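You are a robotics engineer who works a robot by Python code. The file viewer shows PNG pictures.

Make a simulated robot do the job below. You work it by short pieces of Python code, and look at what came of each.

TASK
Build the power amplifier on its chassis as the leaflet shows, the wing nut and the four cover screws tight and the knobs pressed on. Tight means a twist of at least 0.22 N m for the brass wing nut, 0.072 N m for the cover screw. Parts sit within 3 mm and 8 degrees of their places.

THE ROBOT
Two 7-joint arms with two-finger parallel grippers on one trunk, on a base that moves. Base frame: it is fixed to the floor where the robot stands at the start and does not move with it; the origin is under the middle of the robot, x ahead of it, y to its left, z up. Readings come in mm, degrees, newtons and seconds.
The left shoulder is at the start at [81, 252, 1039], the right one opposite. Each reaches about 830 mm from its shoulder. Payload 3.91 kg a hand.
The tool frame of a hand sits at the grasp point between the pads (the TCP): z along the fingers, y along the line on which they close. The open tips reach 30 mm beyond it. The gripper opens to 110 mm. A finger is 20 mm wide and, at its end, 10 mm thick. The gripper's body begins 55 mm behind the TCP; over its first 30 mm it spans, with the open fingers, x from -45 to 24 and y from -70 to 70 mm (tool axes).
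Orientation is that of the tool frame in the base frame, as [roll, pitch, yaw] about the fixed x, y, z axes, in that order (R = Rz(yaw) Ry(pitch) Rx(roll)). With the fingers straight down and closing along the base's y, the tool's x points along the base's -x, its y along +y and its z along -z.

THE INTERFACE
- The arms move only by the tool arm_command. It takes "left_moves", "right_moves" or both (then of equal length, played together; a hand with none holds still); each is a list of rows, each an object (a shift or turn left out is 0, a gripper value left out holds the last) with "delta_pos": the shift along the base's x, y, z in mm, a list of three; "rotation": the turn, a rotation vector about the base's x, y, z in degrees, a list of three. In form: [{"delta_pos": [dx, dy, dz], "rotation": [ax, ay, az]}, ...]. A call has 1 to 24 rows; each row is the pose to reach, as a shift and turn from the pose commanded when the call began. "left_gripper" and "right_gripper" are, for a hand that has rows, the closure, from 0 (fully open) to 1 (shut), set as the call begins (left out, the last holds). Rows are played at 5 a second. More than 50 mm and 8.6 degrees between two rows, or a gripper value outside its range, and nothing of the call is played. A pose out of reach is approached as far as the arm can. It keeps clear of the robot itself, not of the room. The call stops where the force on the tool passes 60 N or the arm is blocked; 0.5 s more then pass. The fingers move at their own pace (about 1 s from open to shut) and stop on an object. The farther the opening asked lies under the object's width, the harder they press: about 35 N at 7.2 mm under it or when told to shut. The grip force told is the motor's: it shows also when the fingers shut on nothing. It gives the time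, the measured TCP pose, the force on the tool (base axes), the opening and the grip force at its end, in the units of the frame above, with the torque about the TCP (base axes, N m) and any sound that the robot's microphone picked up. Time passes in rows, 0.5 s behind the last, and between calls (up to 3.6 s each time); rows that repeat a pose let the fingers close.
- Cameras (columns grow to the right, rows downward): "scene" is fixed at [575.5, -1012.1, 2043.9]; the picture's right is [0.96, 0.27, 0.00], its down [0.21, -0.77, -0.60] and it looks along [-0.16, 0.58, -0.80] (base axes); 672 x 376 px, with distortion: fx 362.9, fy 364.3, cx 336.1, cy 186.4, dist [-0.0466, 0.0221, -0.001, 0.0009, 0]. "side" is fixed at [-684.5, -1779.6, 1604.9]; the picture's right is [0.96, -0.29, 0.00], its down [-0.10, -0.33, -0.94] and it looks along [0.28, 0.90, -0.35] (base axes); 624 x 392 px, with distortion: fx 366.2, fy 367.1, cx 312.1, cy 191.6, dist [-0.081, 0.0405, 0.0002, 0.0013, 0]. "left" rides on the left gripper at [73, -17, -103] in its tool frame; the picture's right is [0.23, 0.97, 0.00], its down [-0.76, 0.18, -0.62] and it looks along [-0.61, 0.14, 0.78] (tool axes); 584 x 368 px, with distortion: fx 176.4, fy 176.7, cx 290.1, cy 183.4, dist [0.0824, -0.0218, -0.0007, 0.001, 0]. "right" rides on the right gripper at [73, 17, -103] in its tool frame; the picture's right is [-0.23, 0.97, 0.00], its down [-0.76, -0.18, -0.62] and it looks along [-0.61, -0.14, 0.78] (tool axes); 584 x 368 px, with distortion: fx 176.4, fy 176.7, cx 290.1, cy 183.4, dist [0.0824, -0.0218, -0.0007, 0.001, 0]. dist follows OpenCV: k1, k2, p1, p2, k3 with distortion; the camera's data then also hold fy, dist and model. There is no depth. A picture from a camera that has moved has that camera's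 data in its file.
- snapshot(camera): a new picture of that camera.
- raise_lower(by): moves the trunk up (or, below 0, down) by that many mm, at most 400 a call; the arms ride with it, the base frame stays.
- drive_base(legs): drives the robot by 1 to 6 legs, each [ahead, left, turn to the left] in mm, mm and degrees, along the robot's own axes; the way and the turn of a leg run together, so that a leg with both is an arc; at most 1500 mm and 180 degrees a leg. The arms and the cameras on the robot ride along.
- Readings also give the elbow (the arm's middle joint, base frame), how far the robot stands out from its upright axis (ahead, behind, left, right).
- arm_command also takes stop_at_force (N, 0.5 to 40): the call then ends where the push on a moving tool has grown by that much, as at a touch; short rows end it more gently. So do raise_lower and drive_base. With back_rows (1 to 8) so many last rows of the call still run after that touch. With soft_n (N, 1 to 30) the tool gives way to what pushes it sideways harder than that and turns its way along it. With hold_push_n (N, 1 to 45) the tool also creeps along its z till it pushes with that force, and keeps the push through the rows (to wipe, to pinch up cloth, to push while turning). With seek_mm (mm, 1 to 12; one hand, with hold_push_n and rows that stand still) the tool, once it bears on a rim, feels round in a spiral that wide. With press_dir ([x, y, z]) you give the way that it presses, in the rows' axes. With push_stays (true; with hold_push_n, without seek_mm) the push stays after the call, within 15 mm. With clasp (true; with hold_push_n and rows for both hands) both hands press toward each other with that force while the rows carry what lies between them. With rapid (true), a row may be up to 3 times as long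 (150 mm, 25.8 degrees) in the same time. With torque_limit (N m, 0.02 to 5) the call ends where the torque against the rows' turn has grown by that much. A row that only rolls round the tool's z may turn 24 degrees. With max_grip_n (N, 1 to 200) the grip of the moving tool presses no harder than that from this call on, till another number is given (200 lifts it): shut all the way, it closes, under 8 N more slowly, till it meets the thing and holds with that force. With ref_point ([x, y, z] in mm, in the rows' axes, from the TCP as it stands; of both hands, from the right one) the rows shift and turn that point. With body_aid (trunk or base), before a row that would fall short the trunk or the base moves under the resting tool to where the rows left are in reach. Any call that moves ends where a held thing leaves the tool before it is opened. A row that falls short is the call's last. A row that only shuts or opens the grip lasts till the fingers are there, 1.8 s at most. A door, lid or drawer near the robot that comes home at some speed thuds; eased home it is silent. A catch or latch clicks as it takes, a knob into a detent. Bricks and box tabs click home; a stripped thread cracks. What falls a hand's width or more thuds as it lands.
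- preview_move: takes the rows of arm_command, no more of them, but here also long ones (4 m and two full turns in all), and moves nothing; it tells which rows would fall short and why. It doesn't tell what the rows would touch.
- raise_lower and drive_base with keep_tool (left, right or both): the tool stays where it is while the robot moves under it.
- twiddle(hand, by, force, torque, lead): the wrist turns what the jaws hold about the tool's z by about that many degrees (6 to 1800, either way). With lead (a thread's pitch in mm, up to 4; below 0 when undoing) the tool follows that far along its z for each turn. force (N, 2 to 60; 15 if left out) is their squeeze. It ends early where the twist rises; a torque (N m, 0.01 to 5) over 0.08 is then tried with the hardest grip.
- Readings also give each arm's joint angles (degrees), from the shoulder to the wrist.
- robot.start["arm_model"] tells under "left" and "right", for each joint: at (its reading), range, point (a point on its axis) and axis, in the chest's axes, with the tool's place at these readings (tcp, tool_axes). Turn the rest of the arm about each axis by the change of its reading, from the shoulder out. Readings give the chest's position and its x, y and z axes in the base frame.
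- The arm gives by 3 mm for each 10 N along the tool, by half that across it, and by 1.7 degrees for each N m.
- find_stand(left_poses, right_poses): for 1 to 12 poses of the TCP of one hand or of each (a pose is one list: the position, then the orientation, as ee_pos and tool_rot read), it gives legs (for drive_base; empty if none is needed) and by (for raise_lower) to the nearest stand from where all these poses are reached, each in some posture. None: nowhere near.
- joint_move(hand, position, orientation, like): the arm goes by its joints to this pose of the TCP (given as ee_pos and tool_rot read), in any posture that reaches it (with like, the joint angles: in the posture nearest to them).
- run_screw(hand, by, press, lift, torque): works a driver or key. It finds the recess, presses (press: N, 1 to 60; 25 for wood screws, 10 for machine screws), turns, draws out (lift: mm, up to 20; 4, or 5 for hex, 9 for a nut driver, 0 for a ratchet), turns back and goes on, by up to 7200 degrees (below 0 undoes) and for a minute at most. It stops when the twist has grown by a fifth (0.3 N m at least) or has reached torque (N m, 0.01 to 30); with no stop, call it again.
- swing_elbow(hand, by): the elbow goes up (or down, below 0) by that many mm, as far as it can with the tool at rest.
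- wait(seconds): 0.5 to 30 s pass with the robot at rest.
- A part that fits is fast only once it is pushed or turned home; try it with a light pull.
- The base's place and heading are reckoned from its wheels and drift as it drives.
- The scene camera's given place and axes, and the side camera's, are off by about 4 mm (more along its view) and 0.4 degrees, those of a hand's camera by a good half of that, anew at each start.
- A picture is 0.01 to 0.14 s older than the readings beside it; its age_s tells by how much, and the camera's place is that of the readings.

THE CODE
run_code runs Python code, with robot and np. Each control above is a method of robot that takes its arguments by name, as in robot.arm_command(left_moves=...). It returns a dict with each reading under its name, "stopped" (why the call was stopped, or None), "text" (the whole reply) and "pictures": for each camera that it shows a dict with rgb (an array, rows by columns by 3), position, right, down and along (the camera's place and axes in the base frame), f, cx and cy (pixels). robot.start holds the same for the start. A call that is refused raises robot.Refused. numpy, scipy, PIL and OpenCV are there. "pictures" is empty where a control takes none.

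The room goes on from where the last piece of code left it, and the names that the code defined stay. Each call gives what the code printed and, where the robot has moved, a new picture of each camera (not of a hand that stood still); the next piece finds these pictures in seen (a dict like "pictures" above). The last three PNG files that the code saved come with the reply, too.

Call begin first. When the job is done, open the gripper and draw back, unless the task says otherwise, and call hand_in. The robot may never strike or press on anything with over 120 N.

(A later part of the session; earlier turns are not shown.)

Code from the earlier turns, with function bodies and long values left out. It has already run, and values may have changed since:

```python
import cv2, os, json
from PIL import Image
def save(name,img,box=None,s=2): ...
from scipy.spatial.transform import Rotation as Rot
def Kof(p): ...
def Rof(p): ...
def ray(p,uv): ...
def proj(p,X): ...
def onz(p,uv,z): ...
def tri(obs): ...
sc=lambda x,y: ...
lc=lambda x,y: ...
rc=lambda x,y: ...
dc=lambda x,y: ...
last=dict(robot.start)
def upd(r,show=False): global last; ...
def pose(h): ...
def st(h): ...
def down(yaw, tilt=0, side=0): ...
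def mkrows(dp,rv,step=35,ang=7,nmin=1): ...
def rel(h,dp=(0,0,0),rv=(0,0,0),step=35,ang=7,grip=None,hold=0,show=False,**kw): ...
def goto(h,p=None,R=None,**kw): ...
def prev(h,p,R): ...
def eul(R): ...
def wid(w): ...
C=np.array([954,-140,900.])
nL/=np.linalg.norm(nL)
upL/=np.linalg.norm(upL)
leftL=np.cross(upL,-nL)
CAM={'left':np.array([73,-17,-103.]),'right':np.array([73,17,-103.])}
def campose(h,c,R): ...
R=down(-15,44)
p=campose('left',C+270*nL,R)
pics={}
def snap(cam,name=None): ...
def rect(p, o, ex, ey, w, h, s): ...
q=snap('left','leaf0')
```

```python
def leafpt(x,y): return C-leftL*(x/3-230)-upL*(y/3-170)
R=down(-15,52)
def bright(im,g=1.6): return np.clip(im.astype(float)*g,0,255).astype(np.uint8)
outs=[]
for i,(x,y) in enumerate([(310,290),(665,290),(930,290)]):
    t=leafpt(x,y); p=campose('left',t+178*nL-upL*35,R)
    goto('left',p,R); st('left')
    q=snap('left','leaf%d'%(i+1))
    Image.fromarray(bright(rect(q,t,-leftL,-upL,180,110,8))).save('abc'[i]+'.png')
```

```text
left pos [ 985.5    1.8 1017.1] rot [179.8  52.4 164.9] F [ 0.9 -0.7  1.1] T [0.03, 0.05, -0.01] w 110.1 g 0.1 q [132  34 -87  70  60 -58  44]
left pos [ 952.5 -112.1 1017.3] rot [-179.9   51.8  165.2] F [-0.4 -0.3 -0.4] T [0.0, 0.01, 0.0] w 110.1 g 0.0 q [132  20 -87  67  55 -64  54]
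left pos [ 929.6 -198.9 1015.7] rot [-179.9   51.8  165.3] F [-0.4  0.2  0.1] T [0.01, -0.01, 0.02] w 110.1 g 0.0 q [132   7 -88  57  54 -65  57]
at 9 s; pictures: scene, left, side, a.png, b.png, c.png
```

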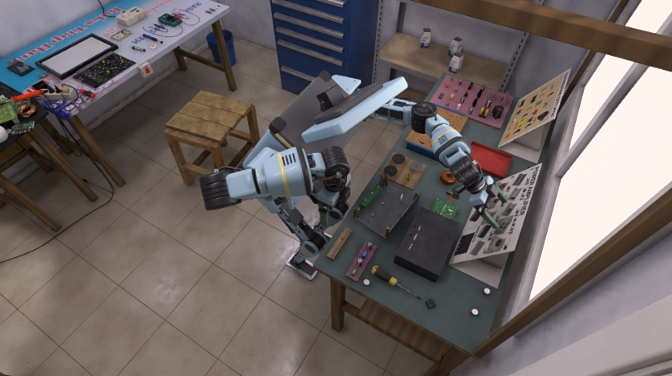

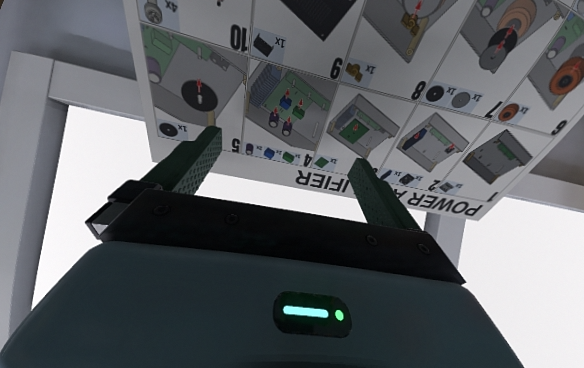

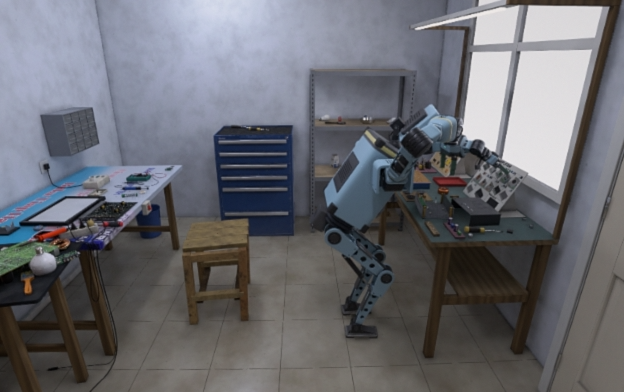

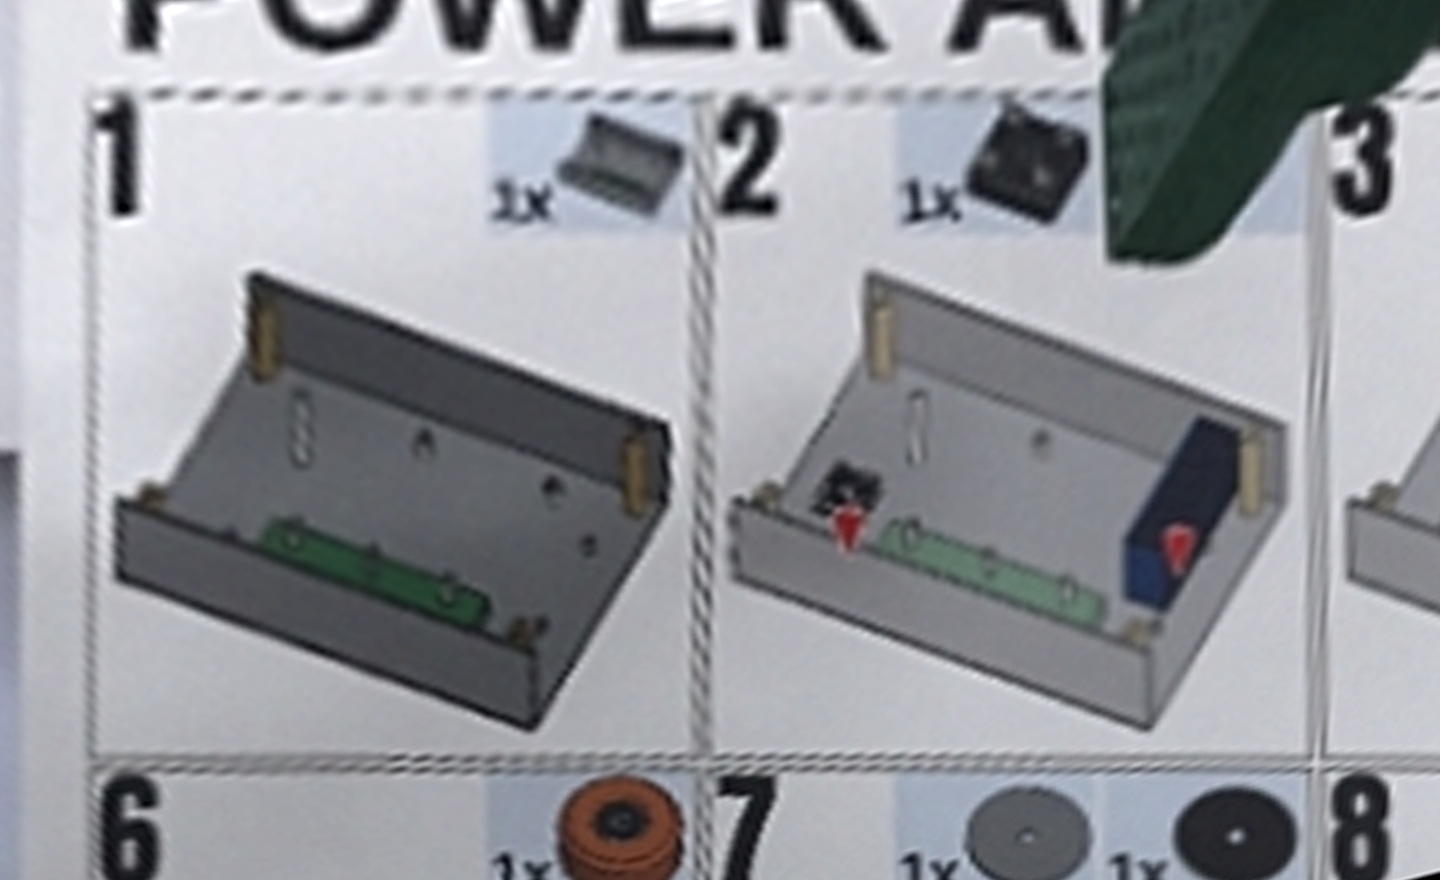

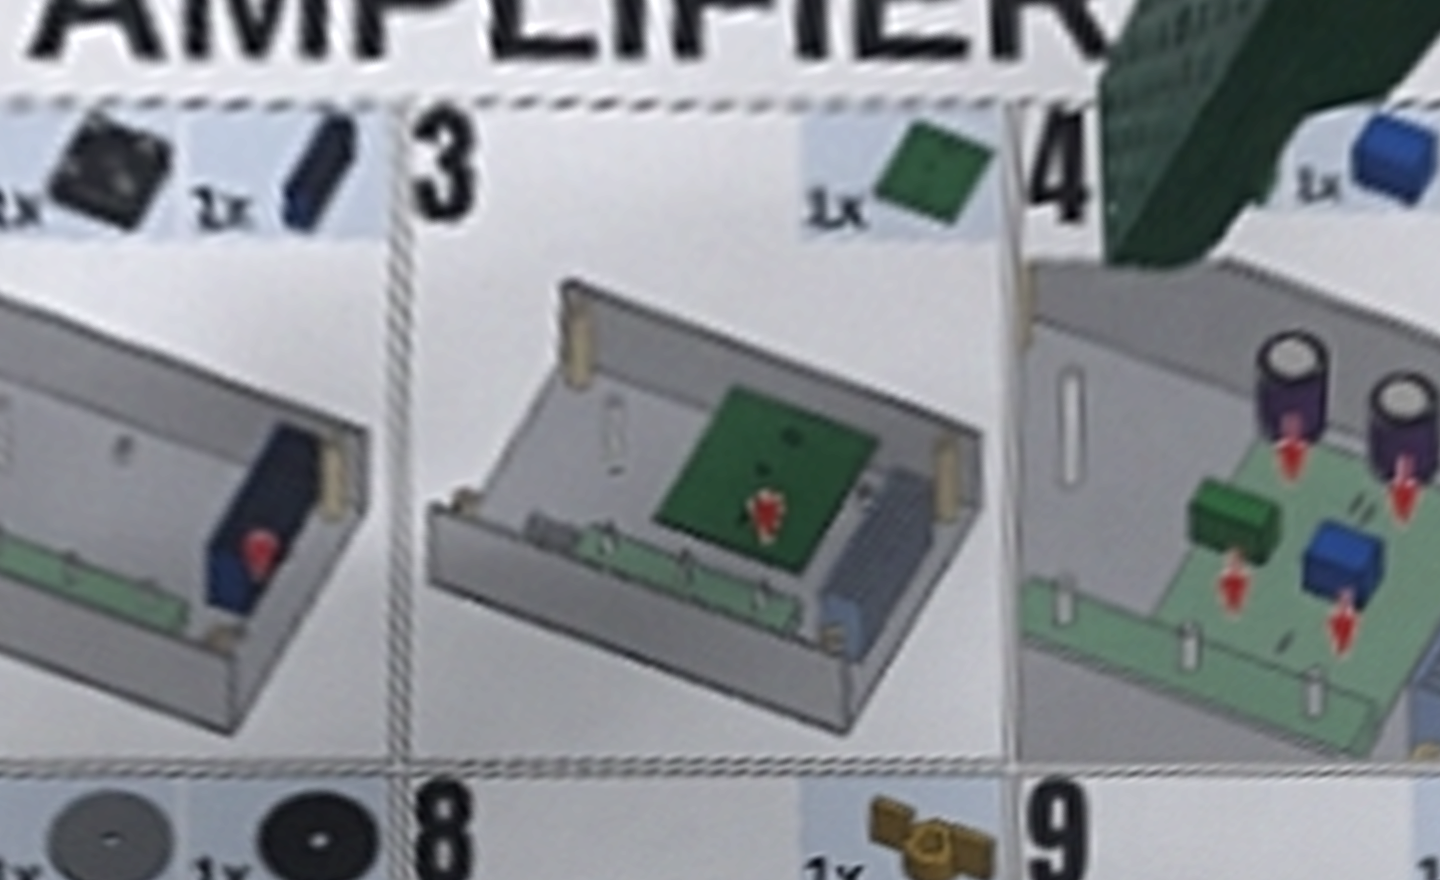

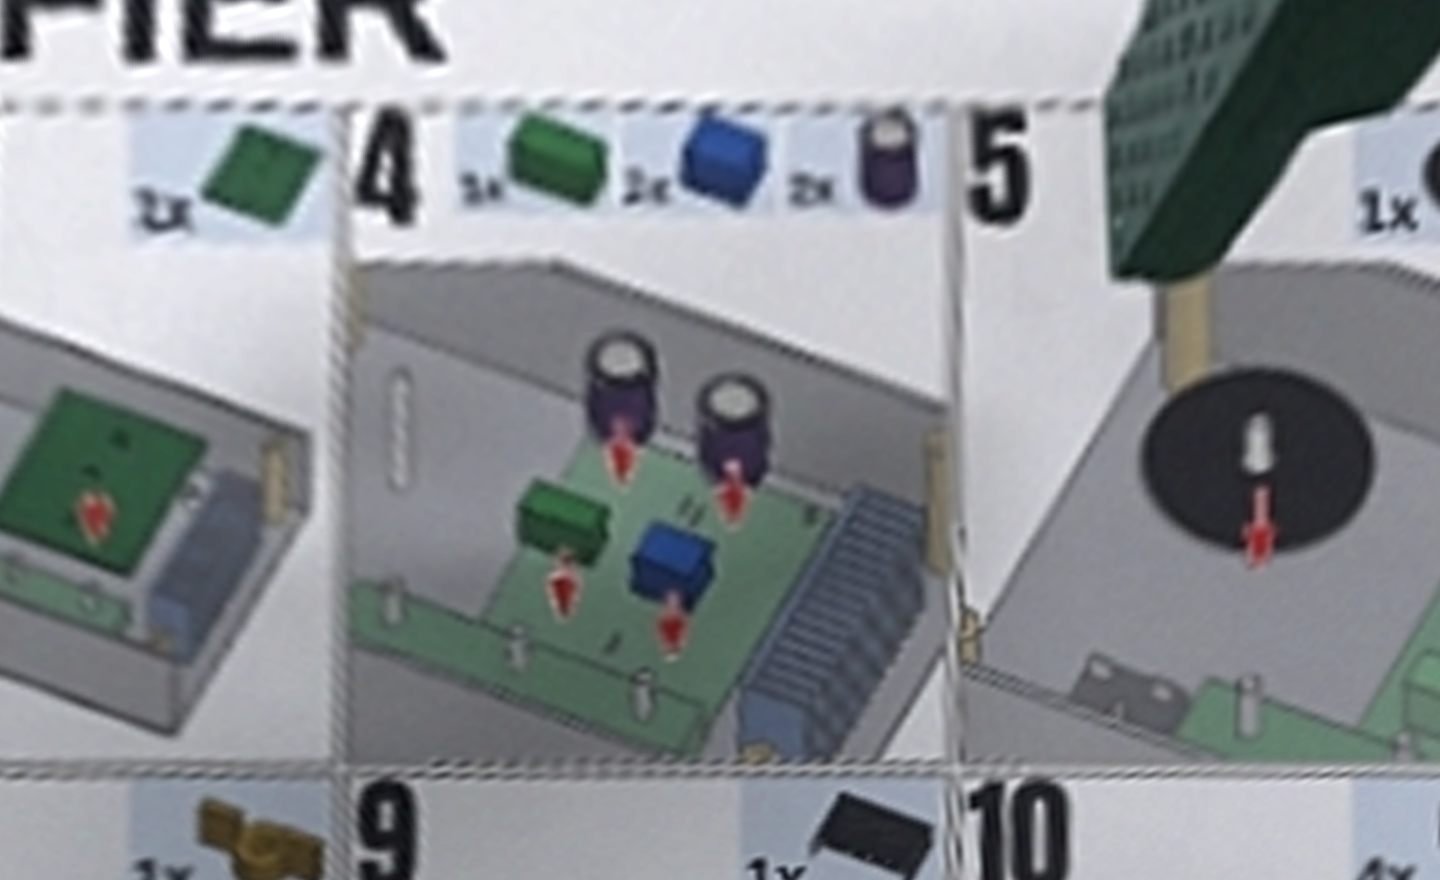

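```python
R=down(-15,48)
for i,(x,y) in enumerate([(1010,560),(430,560)]):
    t=leafpt(x,y); p=campose('left',t+185*nL-upL*15,R); print(p,t+185*nL-upL*15)
    goto('left',p,R); st('left')
    q=snap('left','leaf%d'%(i+4))
    Image.fromarray(bright(rect(q,t,-leftL,-upL,240,110,6))).save('abc'[i]+'.png')
R=down(-15,25)
t=leafpt(700,800); p=campose('left',t+215*nL+upL*50,R); print(p,(p-C)@nL)
goto('left',p,R); st('left')
q=snap('left','leaf6')
Image.fromarray(bright(rect(q,t,-leftL,-upL,400,120,4))).save('c.png')
```

```text
[ 881.5 -211.9  950.9] [ 755.9 -195.8  965.6]
left pos [ 880.1 -210.7  951.4] rot [179.8  48.3 164.5] F [ 0.5 -0.2  0. ] T [-0.03, -0.01, -0.02] w 110.1 g 0.2 q [130   9 -92  69  52 -69  68]
[933.  -25.5 950.8] [807.5  -9.5 965.5]
left pos [934.7 -25.9 948.7] rot [-179.6   47.9  165. ] F [-0.5 -0.3 -0.3] T [-0.03, -0.01, 0.0] w 110.1 g 0.2 q [128  36 -90  83  56 -62  56]
[861.6 -99.3 905.2] 89.05235855994637
left pos [860.3 -99.6 905.7] rot [179.6  24.8 164.8] F [ 0.7  0.2 -0.4] T [-0.02, -0.04, 0.0] w 110.1 g 0.1 q [128  23 -90  76  73 -78  55]
at 12 s; pictures: scene, left, side, a.png, b.png, c.png
```

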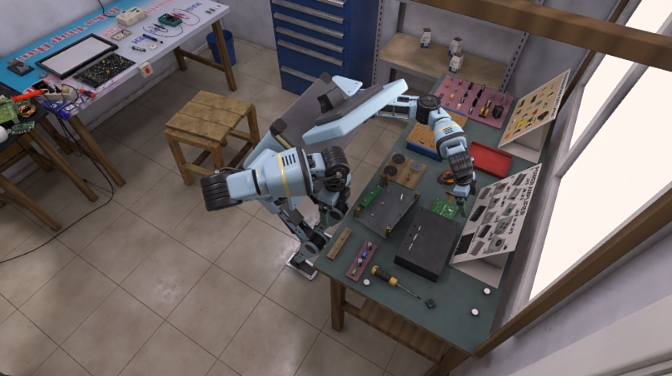

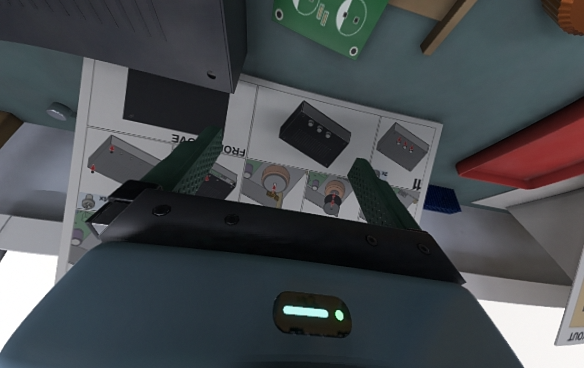

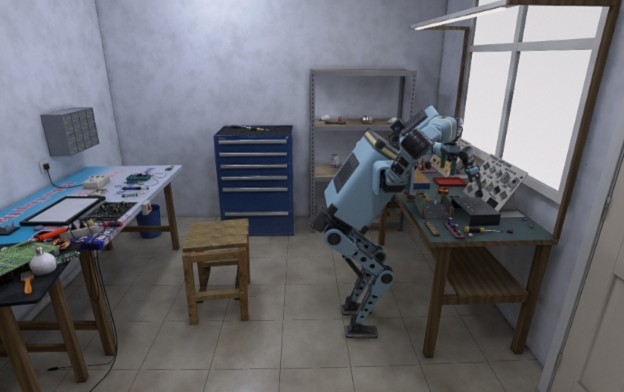

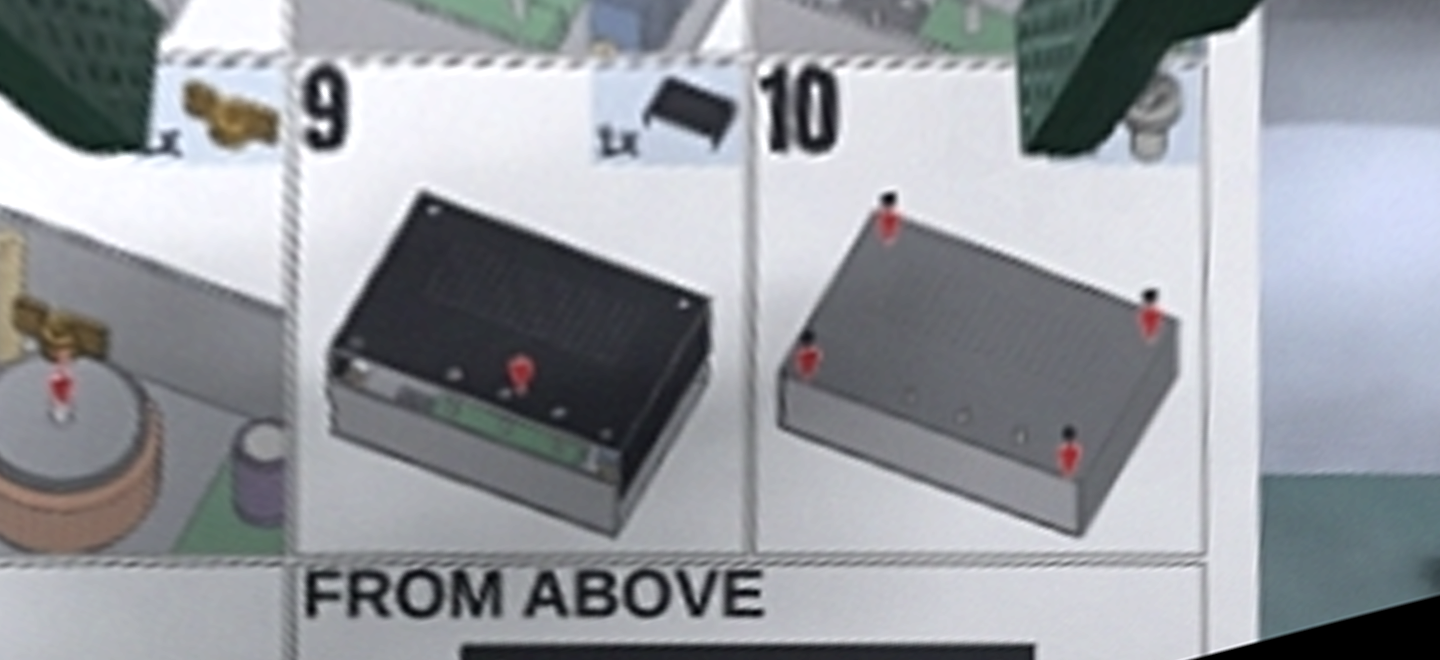

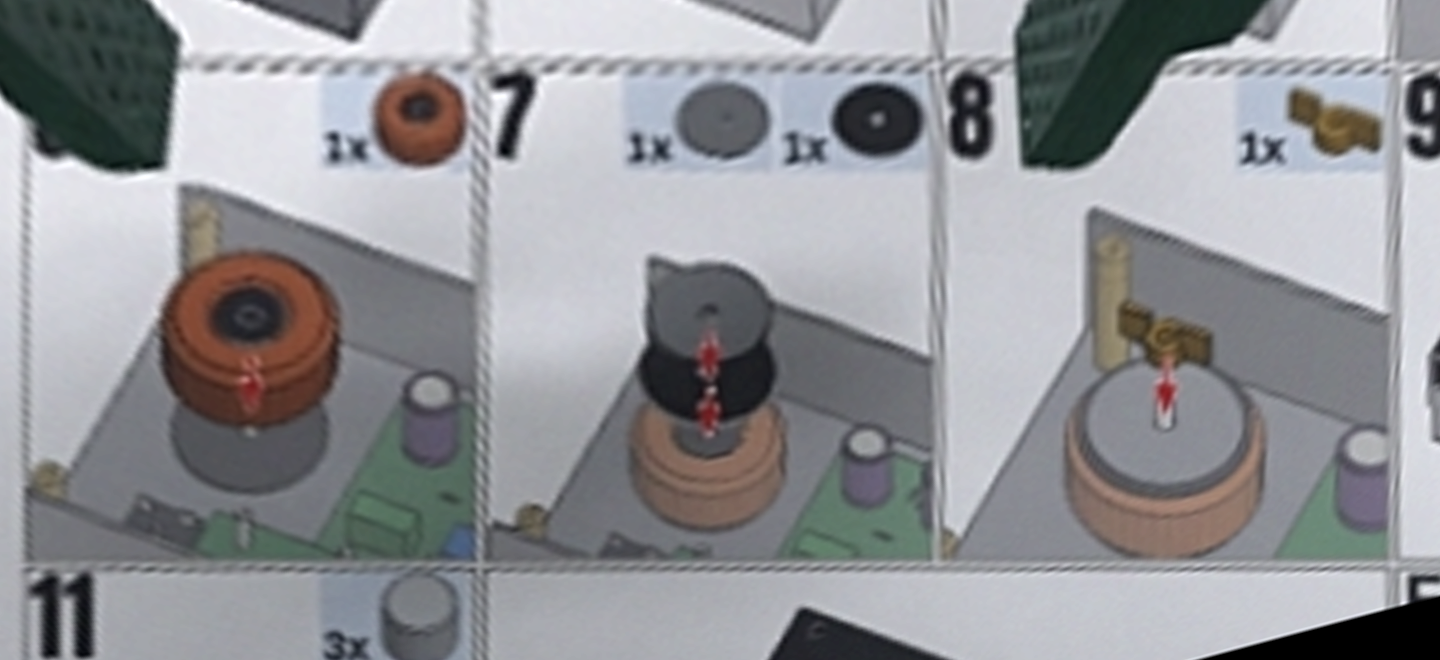

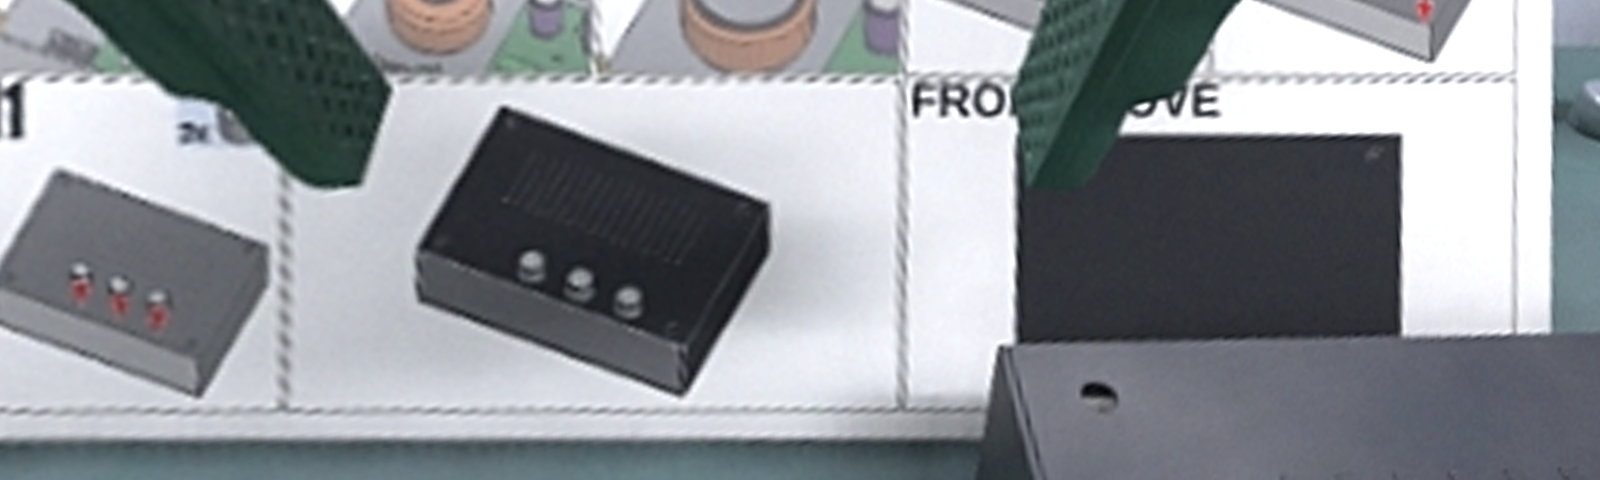

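```python
RB=Rot.from_euler('z',-15,degrees=True)
def B(v,u,z): return RB.apply([v,u,z])
def toB(p): return RB.inv().apply(p)
ev,eu,ez=RB.apply([1,0,0]),RB.apply([0,1,0]),np.array([0,0,1.])
def top(p,v,u,z,w,h,s,name=None,g=1.0,grid=20):
    im=bright(rect(p,B(v,u,z),-eu,-ev,w,h,s),g).copy()
    if grid:
        for uu in np.arange(np.ceil((u-w/2)/grid)*grid,u+w/2,grid):
            x=int(round((u+w/2-uu)*s-.5)); cv2.line(im,(x,0),(x,8),(255,255,0),1); cv2.putText(im,'%d'%uu,(x-12,20),0,.4,(255,255,0),1)
        for vv in np.arange(np.ceil((v-h/2)/grid)*grid,v+h/2,grid):
            y=int(round((v+h/2-vv)*s-.5)); cv2.line(im,(0,y),(8,y),(255,255,0),1); cv2.putText(im,'%d'%vv,(10,y+4),0,.4,(255,255,0),1)
    if name: Image.fromarray(im).save(name)
    return im
goto('left',B(800,200,1000),down(-15,25))
goto('left',B(930,400,1000),down(-15,35)); st('left')
q=snap('left','hs0'); save('a.png',q['rgb'],(0,0,584,260),2.5)
goto('left',B(740,250,960),down(-15,15)); st('left')
q=snap('left','s1'); top(q,720,250,770,450,400,3,'b.png',1.2,50)
goto('left',B(620,40,960),down(-15,15)); st('left')
q=snap('left','s2'); top(q,600,20,772,400,300,3.5,'c.png',1.2,50);
```

```text
left pos [1003.   144.8 1000.3] rot [-179.4   34.8  165.5] F [-0.2 -0.2  0.1] T [0.02, 0.0, 0.01] w 110.1 g 0.1 q [132  39 -82  52  79 -71  14]
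left pos [779.4  51.2 958.3] rot [179.6  15.3 165. ] F [ 0.1 -1.2 -0.6] T [-0.03, -0.02, 0.02] w 110.1 g 0.1 q [135  48 -86 102  87 -92  54]
left pos [ 609.4 -124.9  962.3] rot [179.8  15.  164.8] F [ 0.4  0.  -0.8] T [-0.02, 0.01, 0.02] w 110.1 g 0.0 q [139  21 -85 114  92 -95  92]
at 20 s; pictures: scene, left, side, a.png, b.png, c.png
```

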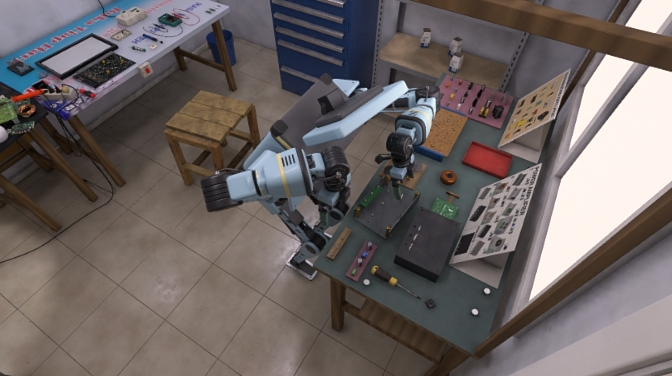

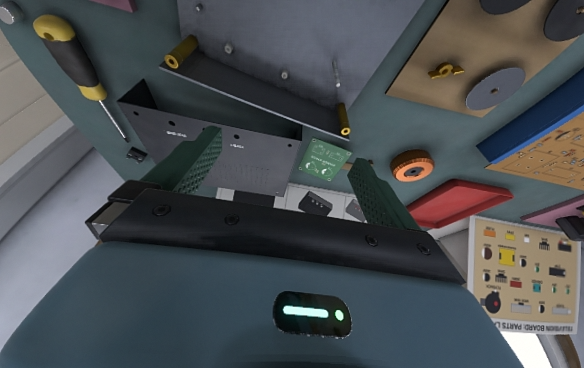

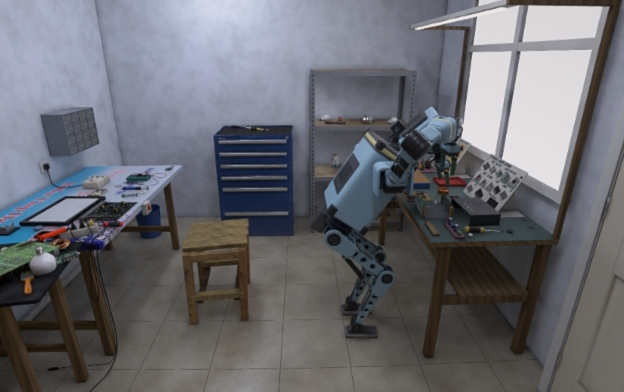

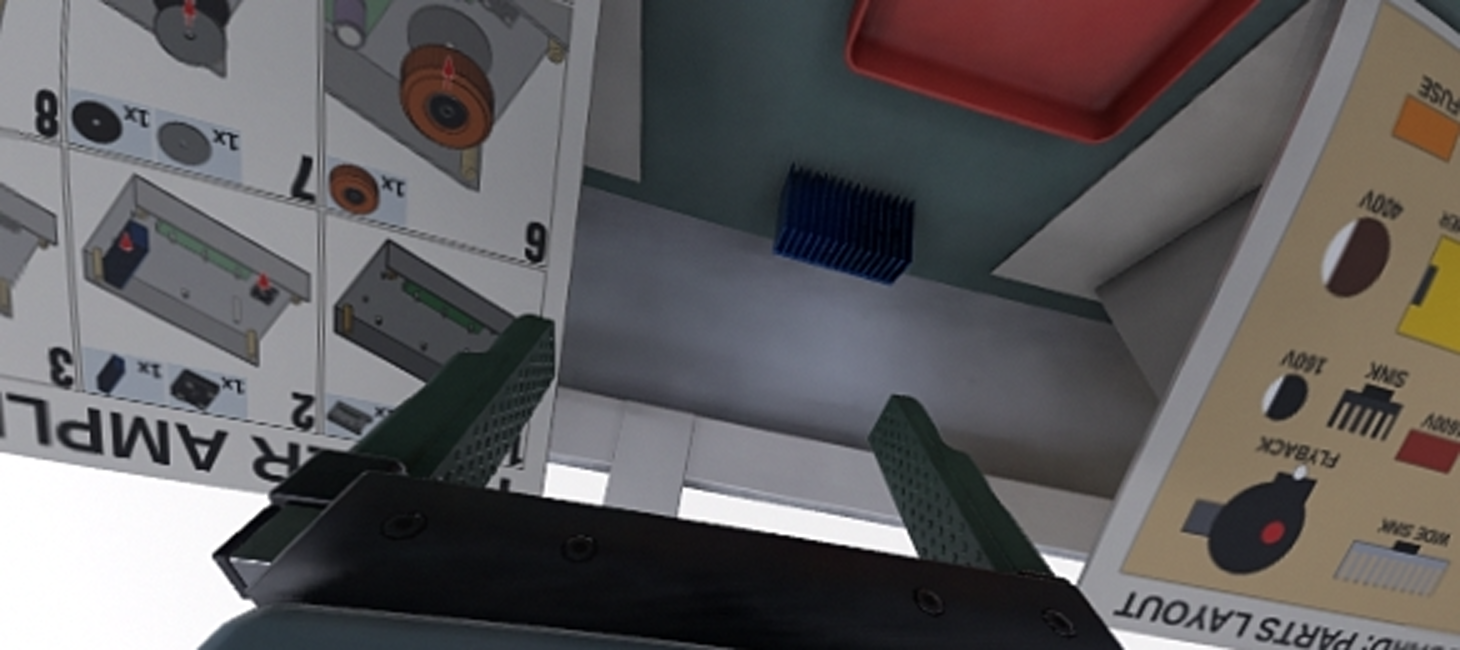

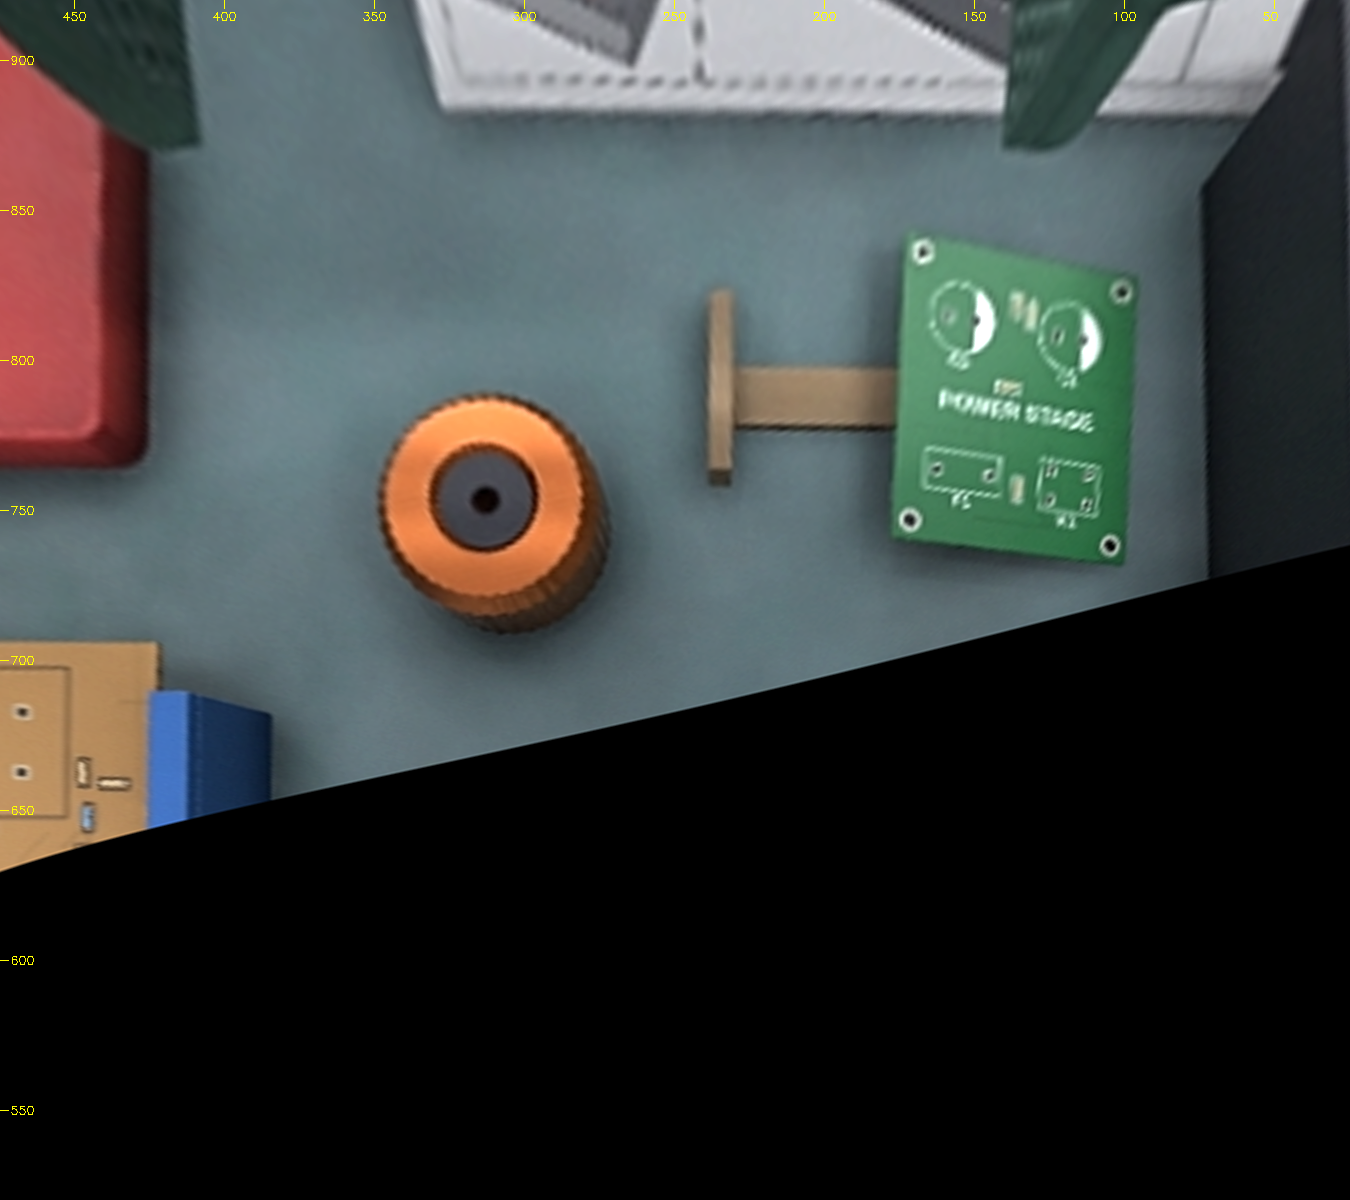

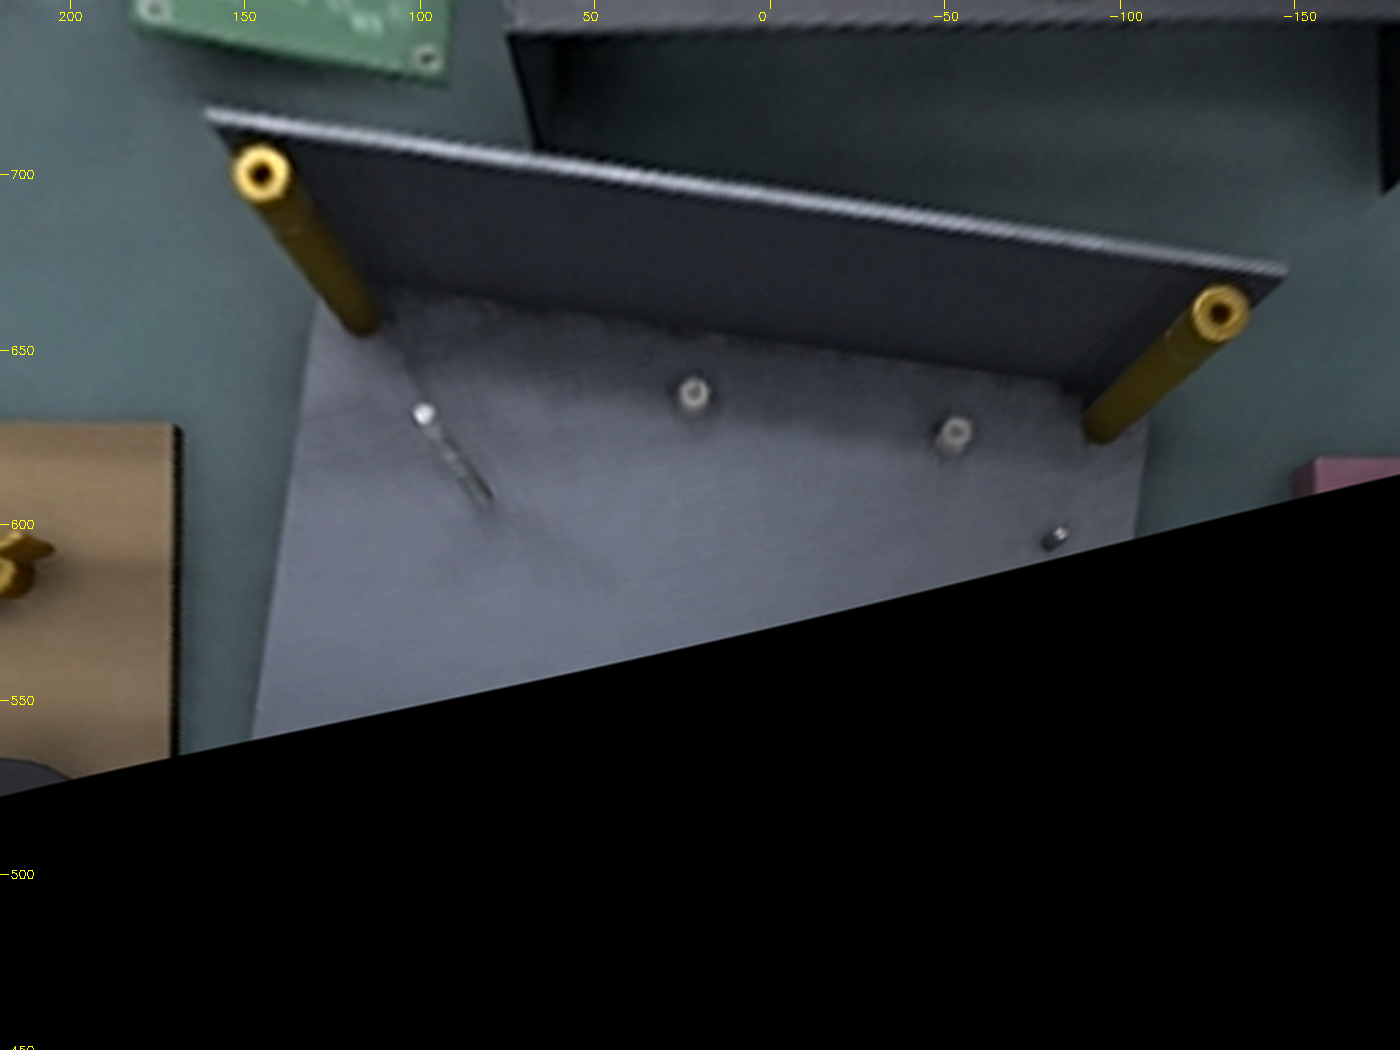

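```python
goto('left',B(530,30,930),down(-15,5)); st('left')
q=snap('left','s3'); top(q,570,20,772,320,260,4.5,'a.png',1.2,20)
goto('left',B(510,240,900),down(-15,5)); st('left')
q=snap('left','s4'); top(q,550,240,778,240,220,5,'b.png',1.2,20)
goto('left',B(720,200,890),down(-15,20)); st('left')
q=snap('left','s5'); save('c.png',q['rgb'][::-1,::-1],(100,150,484,368),4)
```

```text
left pos [ 518.6 -106.4  927.9] rot [-179.8    5.   165.4] F [0.1 0.4 0.5] T [0.0, -0.01, 0.01] w 110.1 g 0.0 q [137  20 -85 124 100 -92 106]
  >> left hand out of reach, approached as far as the arm can: row 7 (row 7: joint 4 at its end (1 is at the shoulder); short by 27.0 mm and 0.0 degrees)
MISS [ -1.6 -26.8   4.8]
left pos [553.1  73.  904.8] rot [-179.9    4.7  164.6] F [-0.3 -0.3 -0.7] T [0.01, -0.01, -0.05] w 110.1 g 0.0 q [132  58 -82 144  99 -94  86]
left pos [746.8   6.9 890.3] rot [-179.9   19.9  165.4] F [ 0.1  1.2 -0.7] T [-0.03, 0.01, 0.01] w 110.1 g 0.1 q [129  46 -88 112  76 -86  67]
at 25 s; pictures: scene, left, side, a.png, b.png, c.png
```

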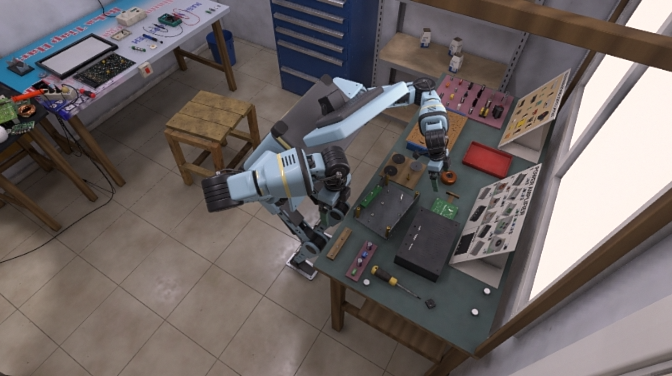

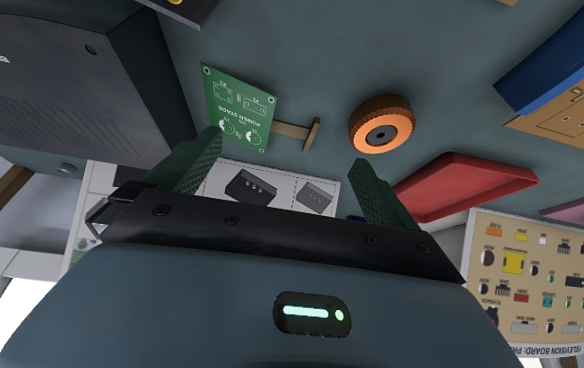

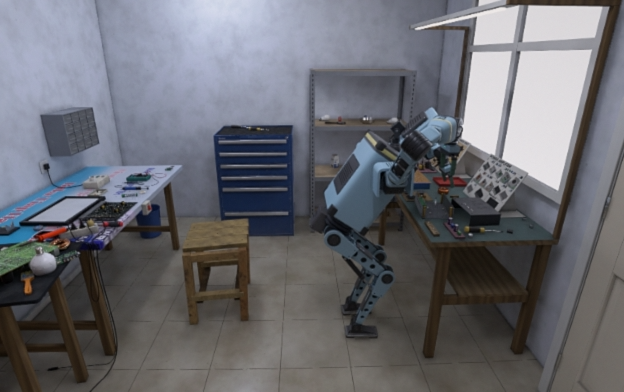

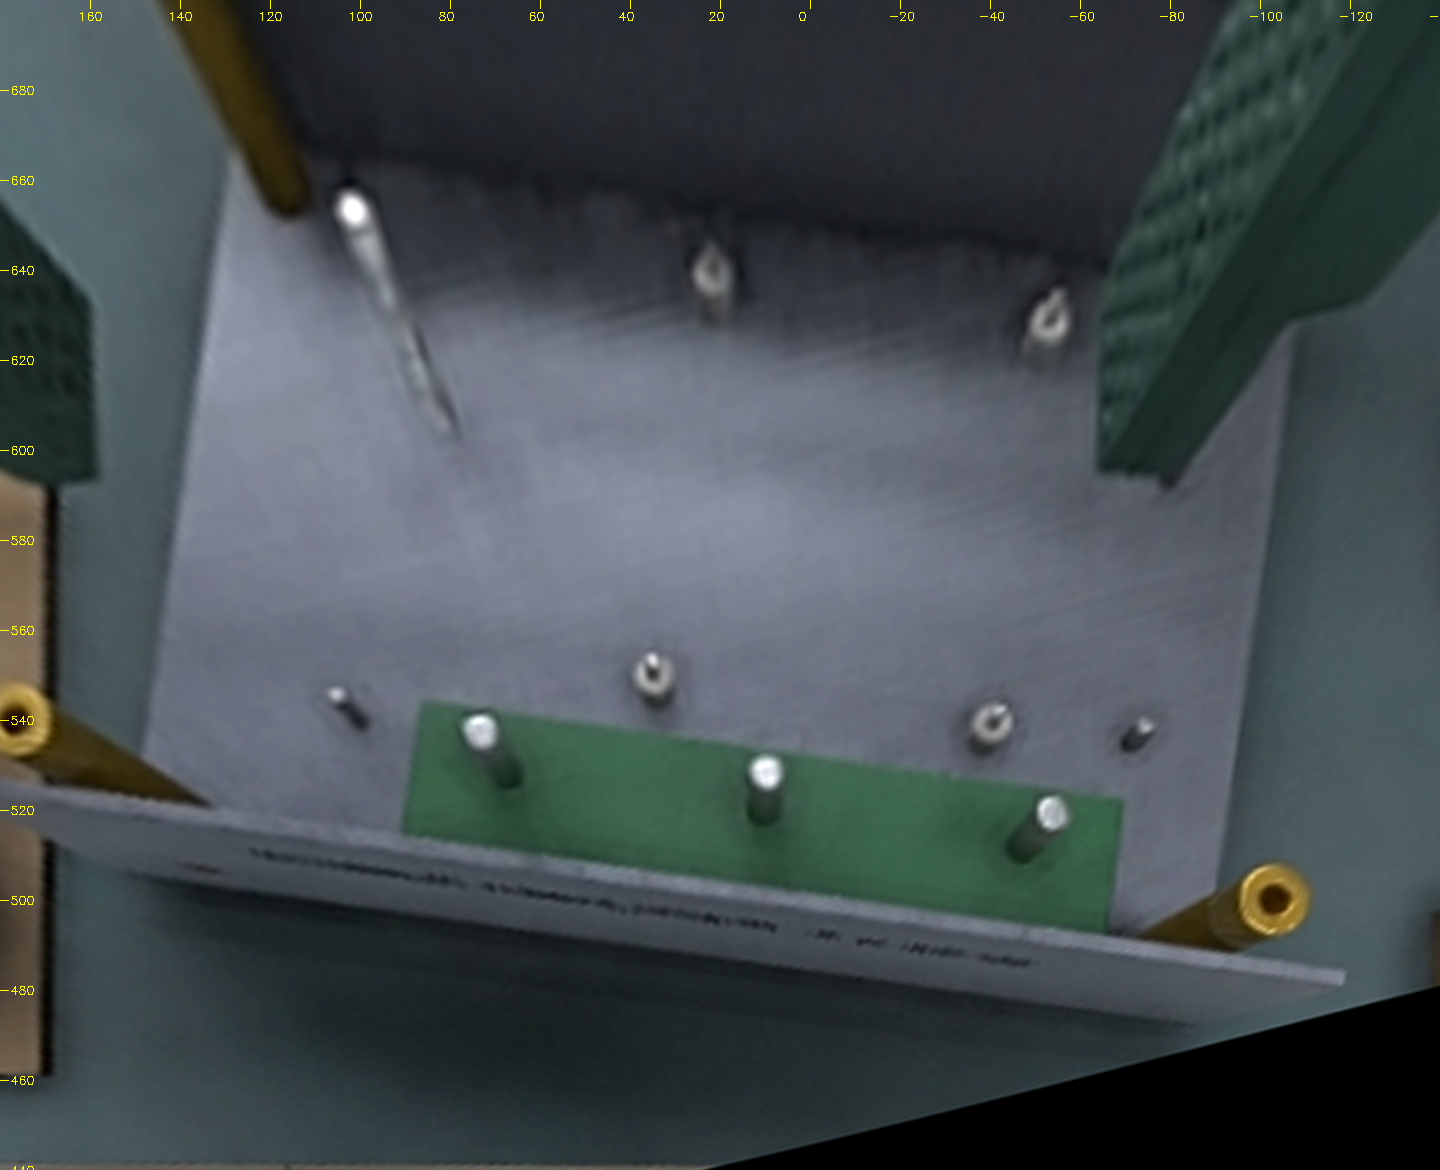

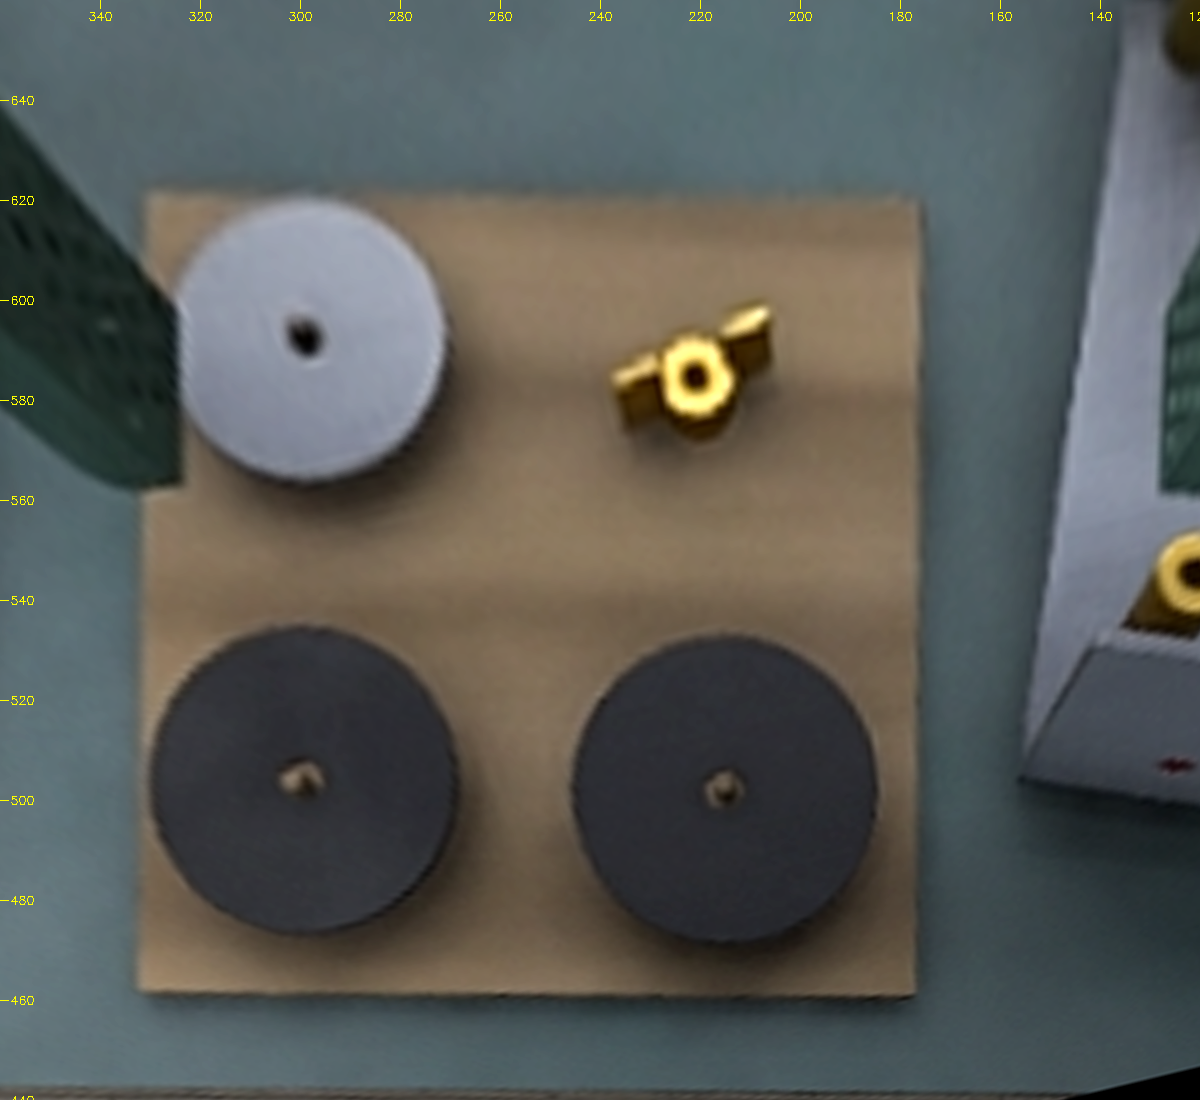

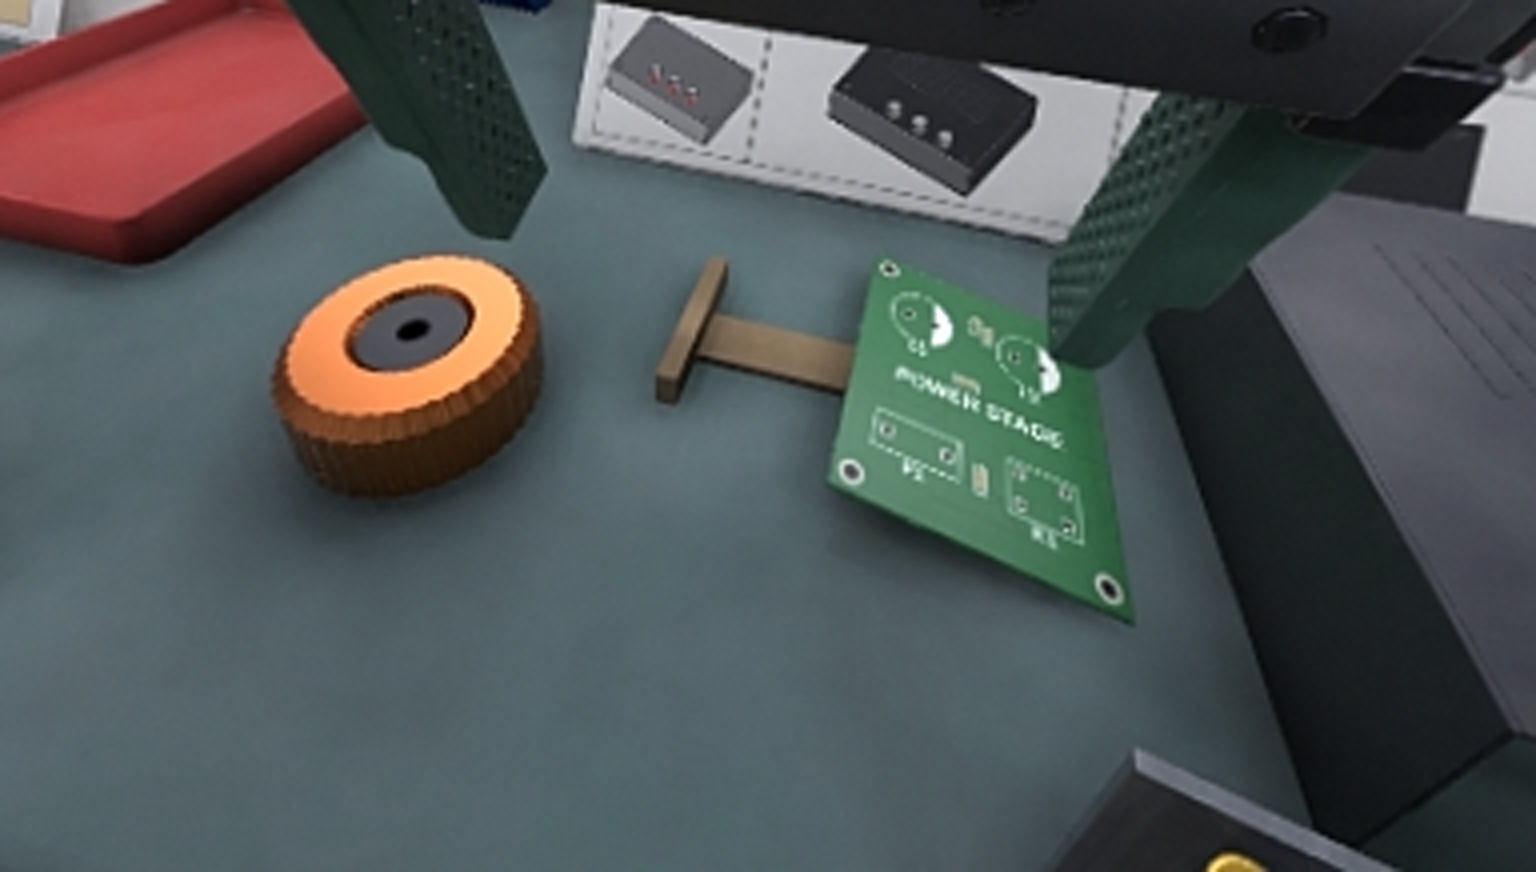

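```python
goto('left',B(650,380,1000),down(-15,10)); st('left')
print(prev('right',B(520,-200,930),down(-15,5)))
goto('right',B(560,-250,1000),down(-15,5)); st('right')
q=snap('right','r1'); top(q,640,-220,775,300,420,3,'a.png',1.2,20)
goto('right',B(570,-220,880),down(-15,0)); st('right')
q=snap('right','r2'); top(q,590,-230,785,240,200,6,'b.png',1.2,20)
goto('right',B(800,-230,930),down(-15,20)); st('right')
q=snap('right','r3'); top(q,900,-190,778,320,400,3,'c.png',1.2,20);
```

```text
left pos [725.8 199.6 999.6] rot [-179.8   10.2  164.9] F [-0.1 -0.5 -0.1] T [-0.03, 0.0, 0.0] w 110.1 g 0.1 q [ 140   70  -80  110   97 -103   41]
every row is in reach
right pos [ 476.6 -386.8 1000.1] rot [179.9   5.1 165. ] F [-0.2 -0.2 -0.6] T [-0.01, 0.03, -0.01] w 109.9 g 0.1 q [ 18 135  35 128 128 -70  54]
right pos [ 494.  -359.7  880.3] rot [-179.7    0.   165. ] F [ 0.1 -0.1 -0.3] T [0.04, -0.01, 0.02] w 109.9 g 0.0 q [ -9 136  44 131 110 -63  69]
right pos [ 713.2 -430.   931. ] rot [179.9  19.9 165.1] F [1.  0.2 0.2] T [-0.03, 0.0, 0.01] w 109.9 g 0.0 q [-25 144  58  91  99 -65  50]
at 31 s; pictures: scene, right, left, side, a.png, b.png, c.png
```

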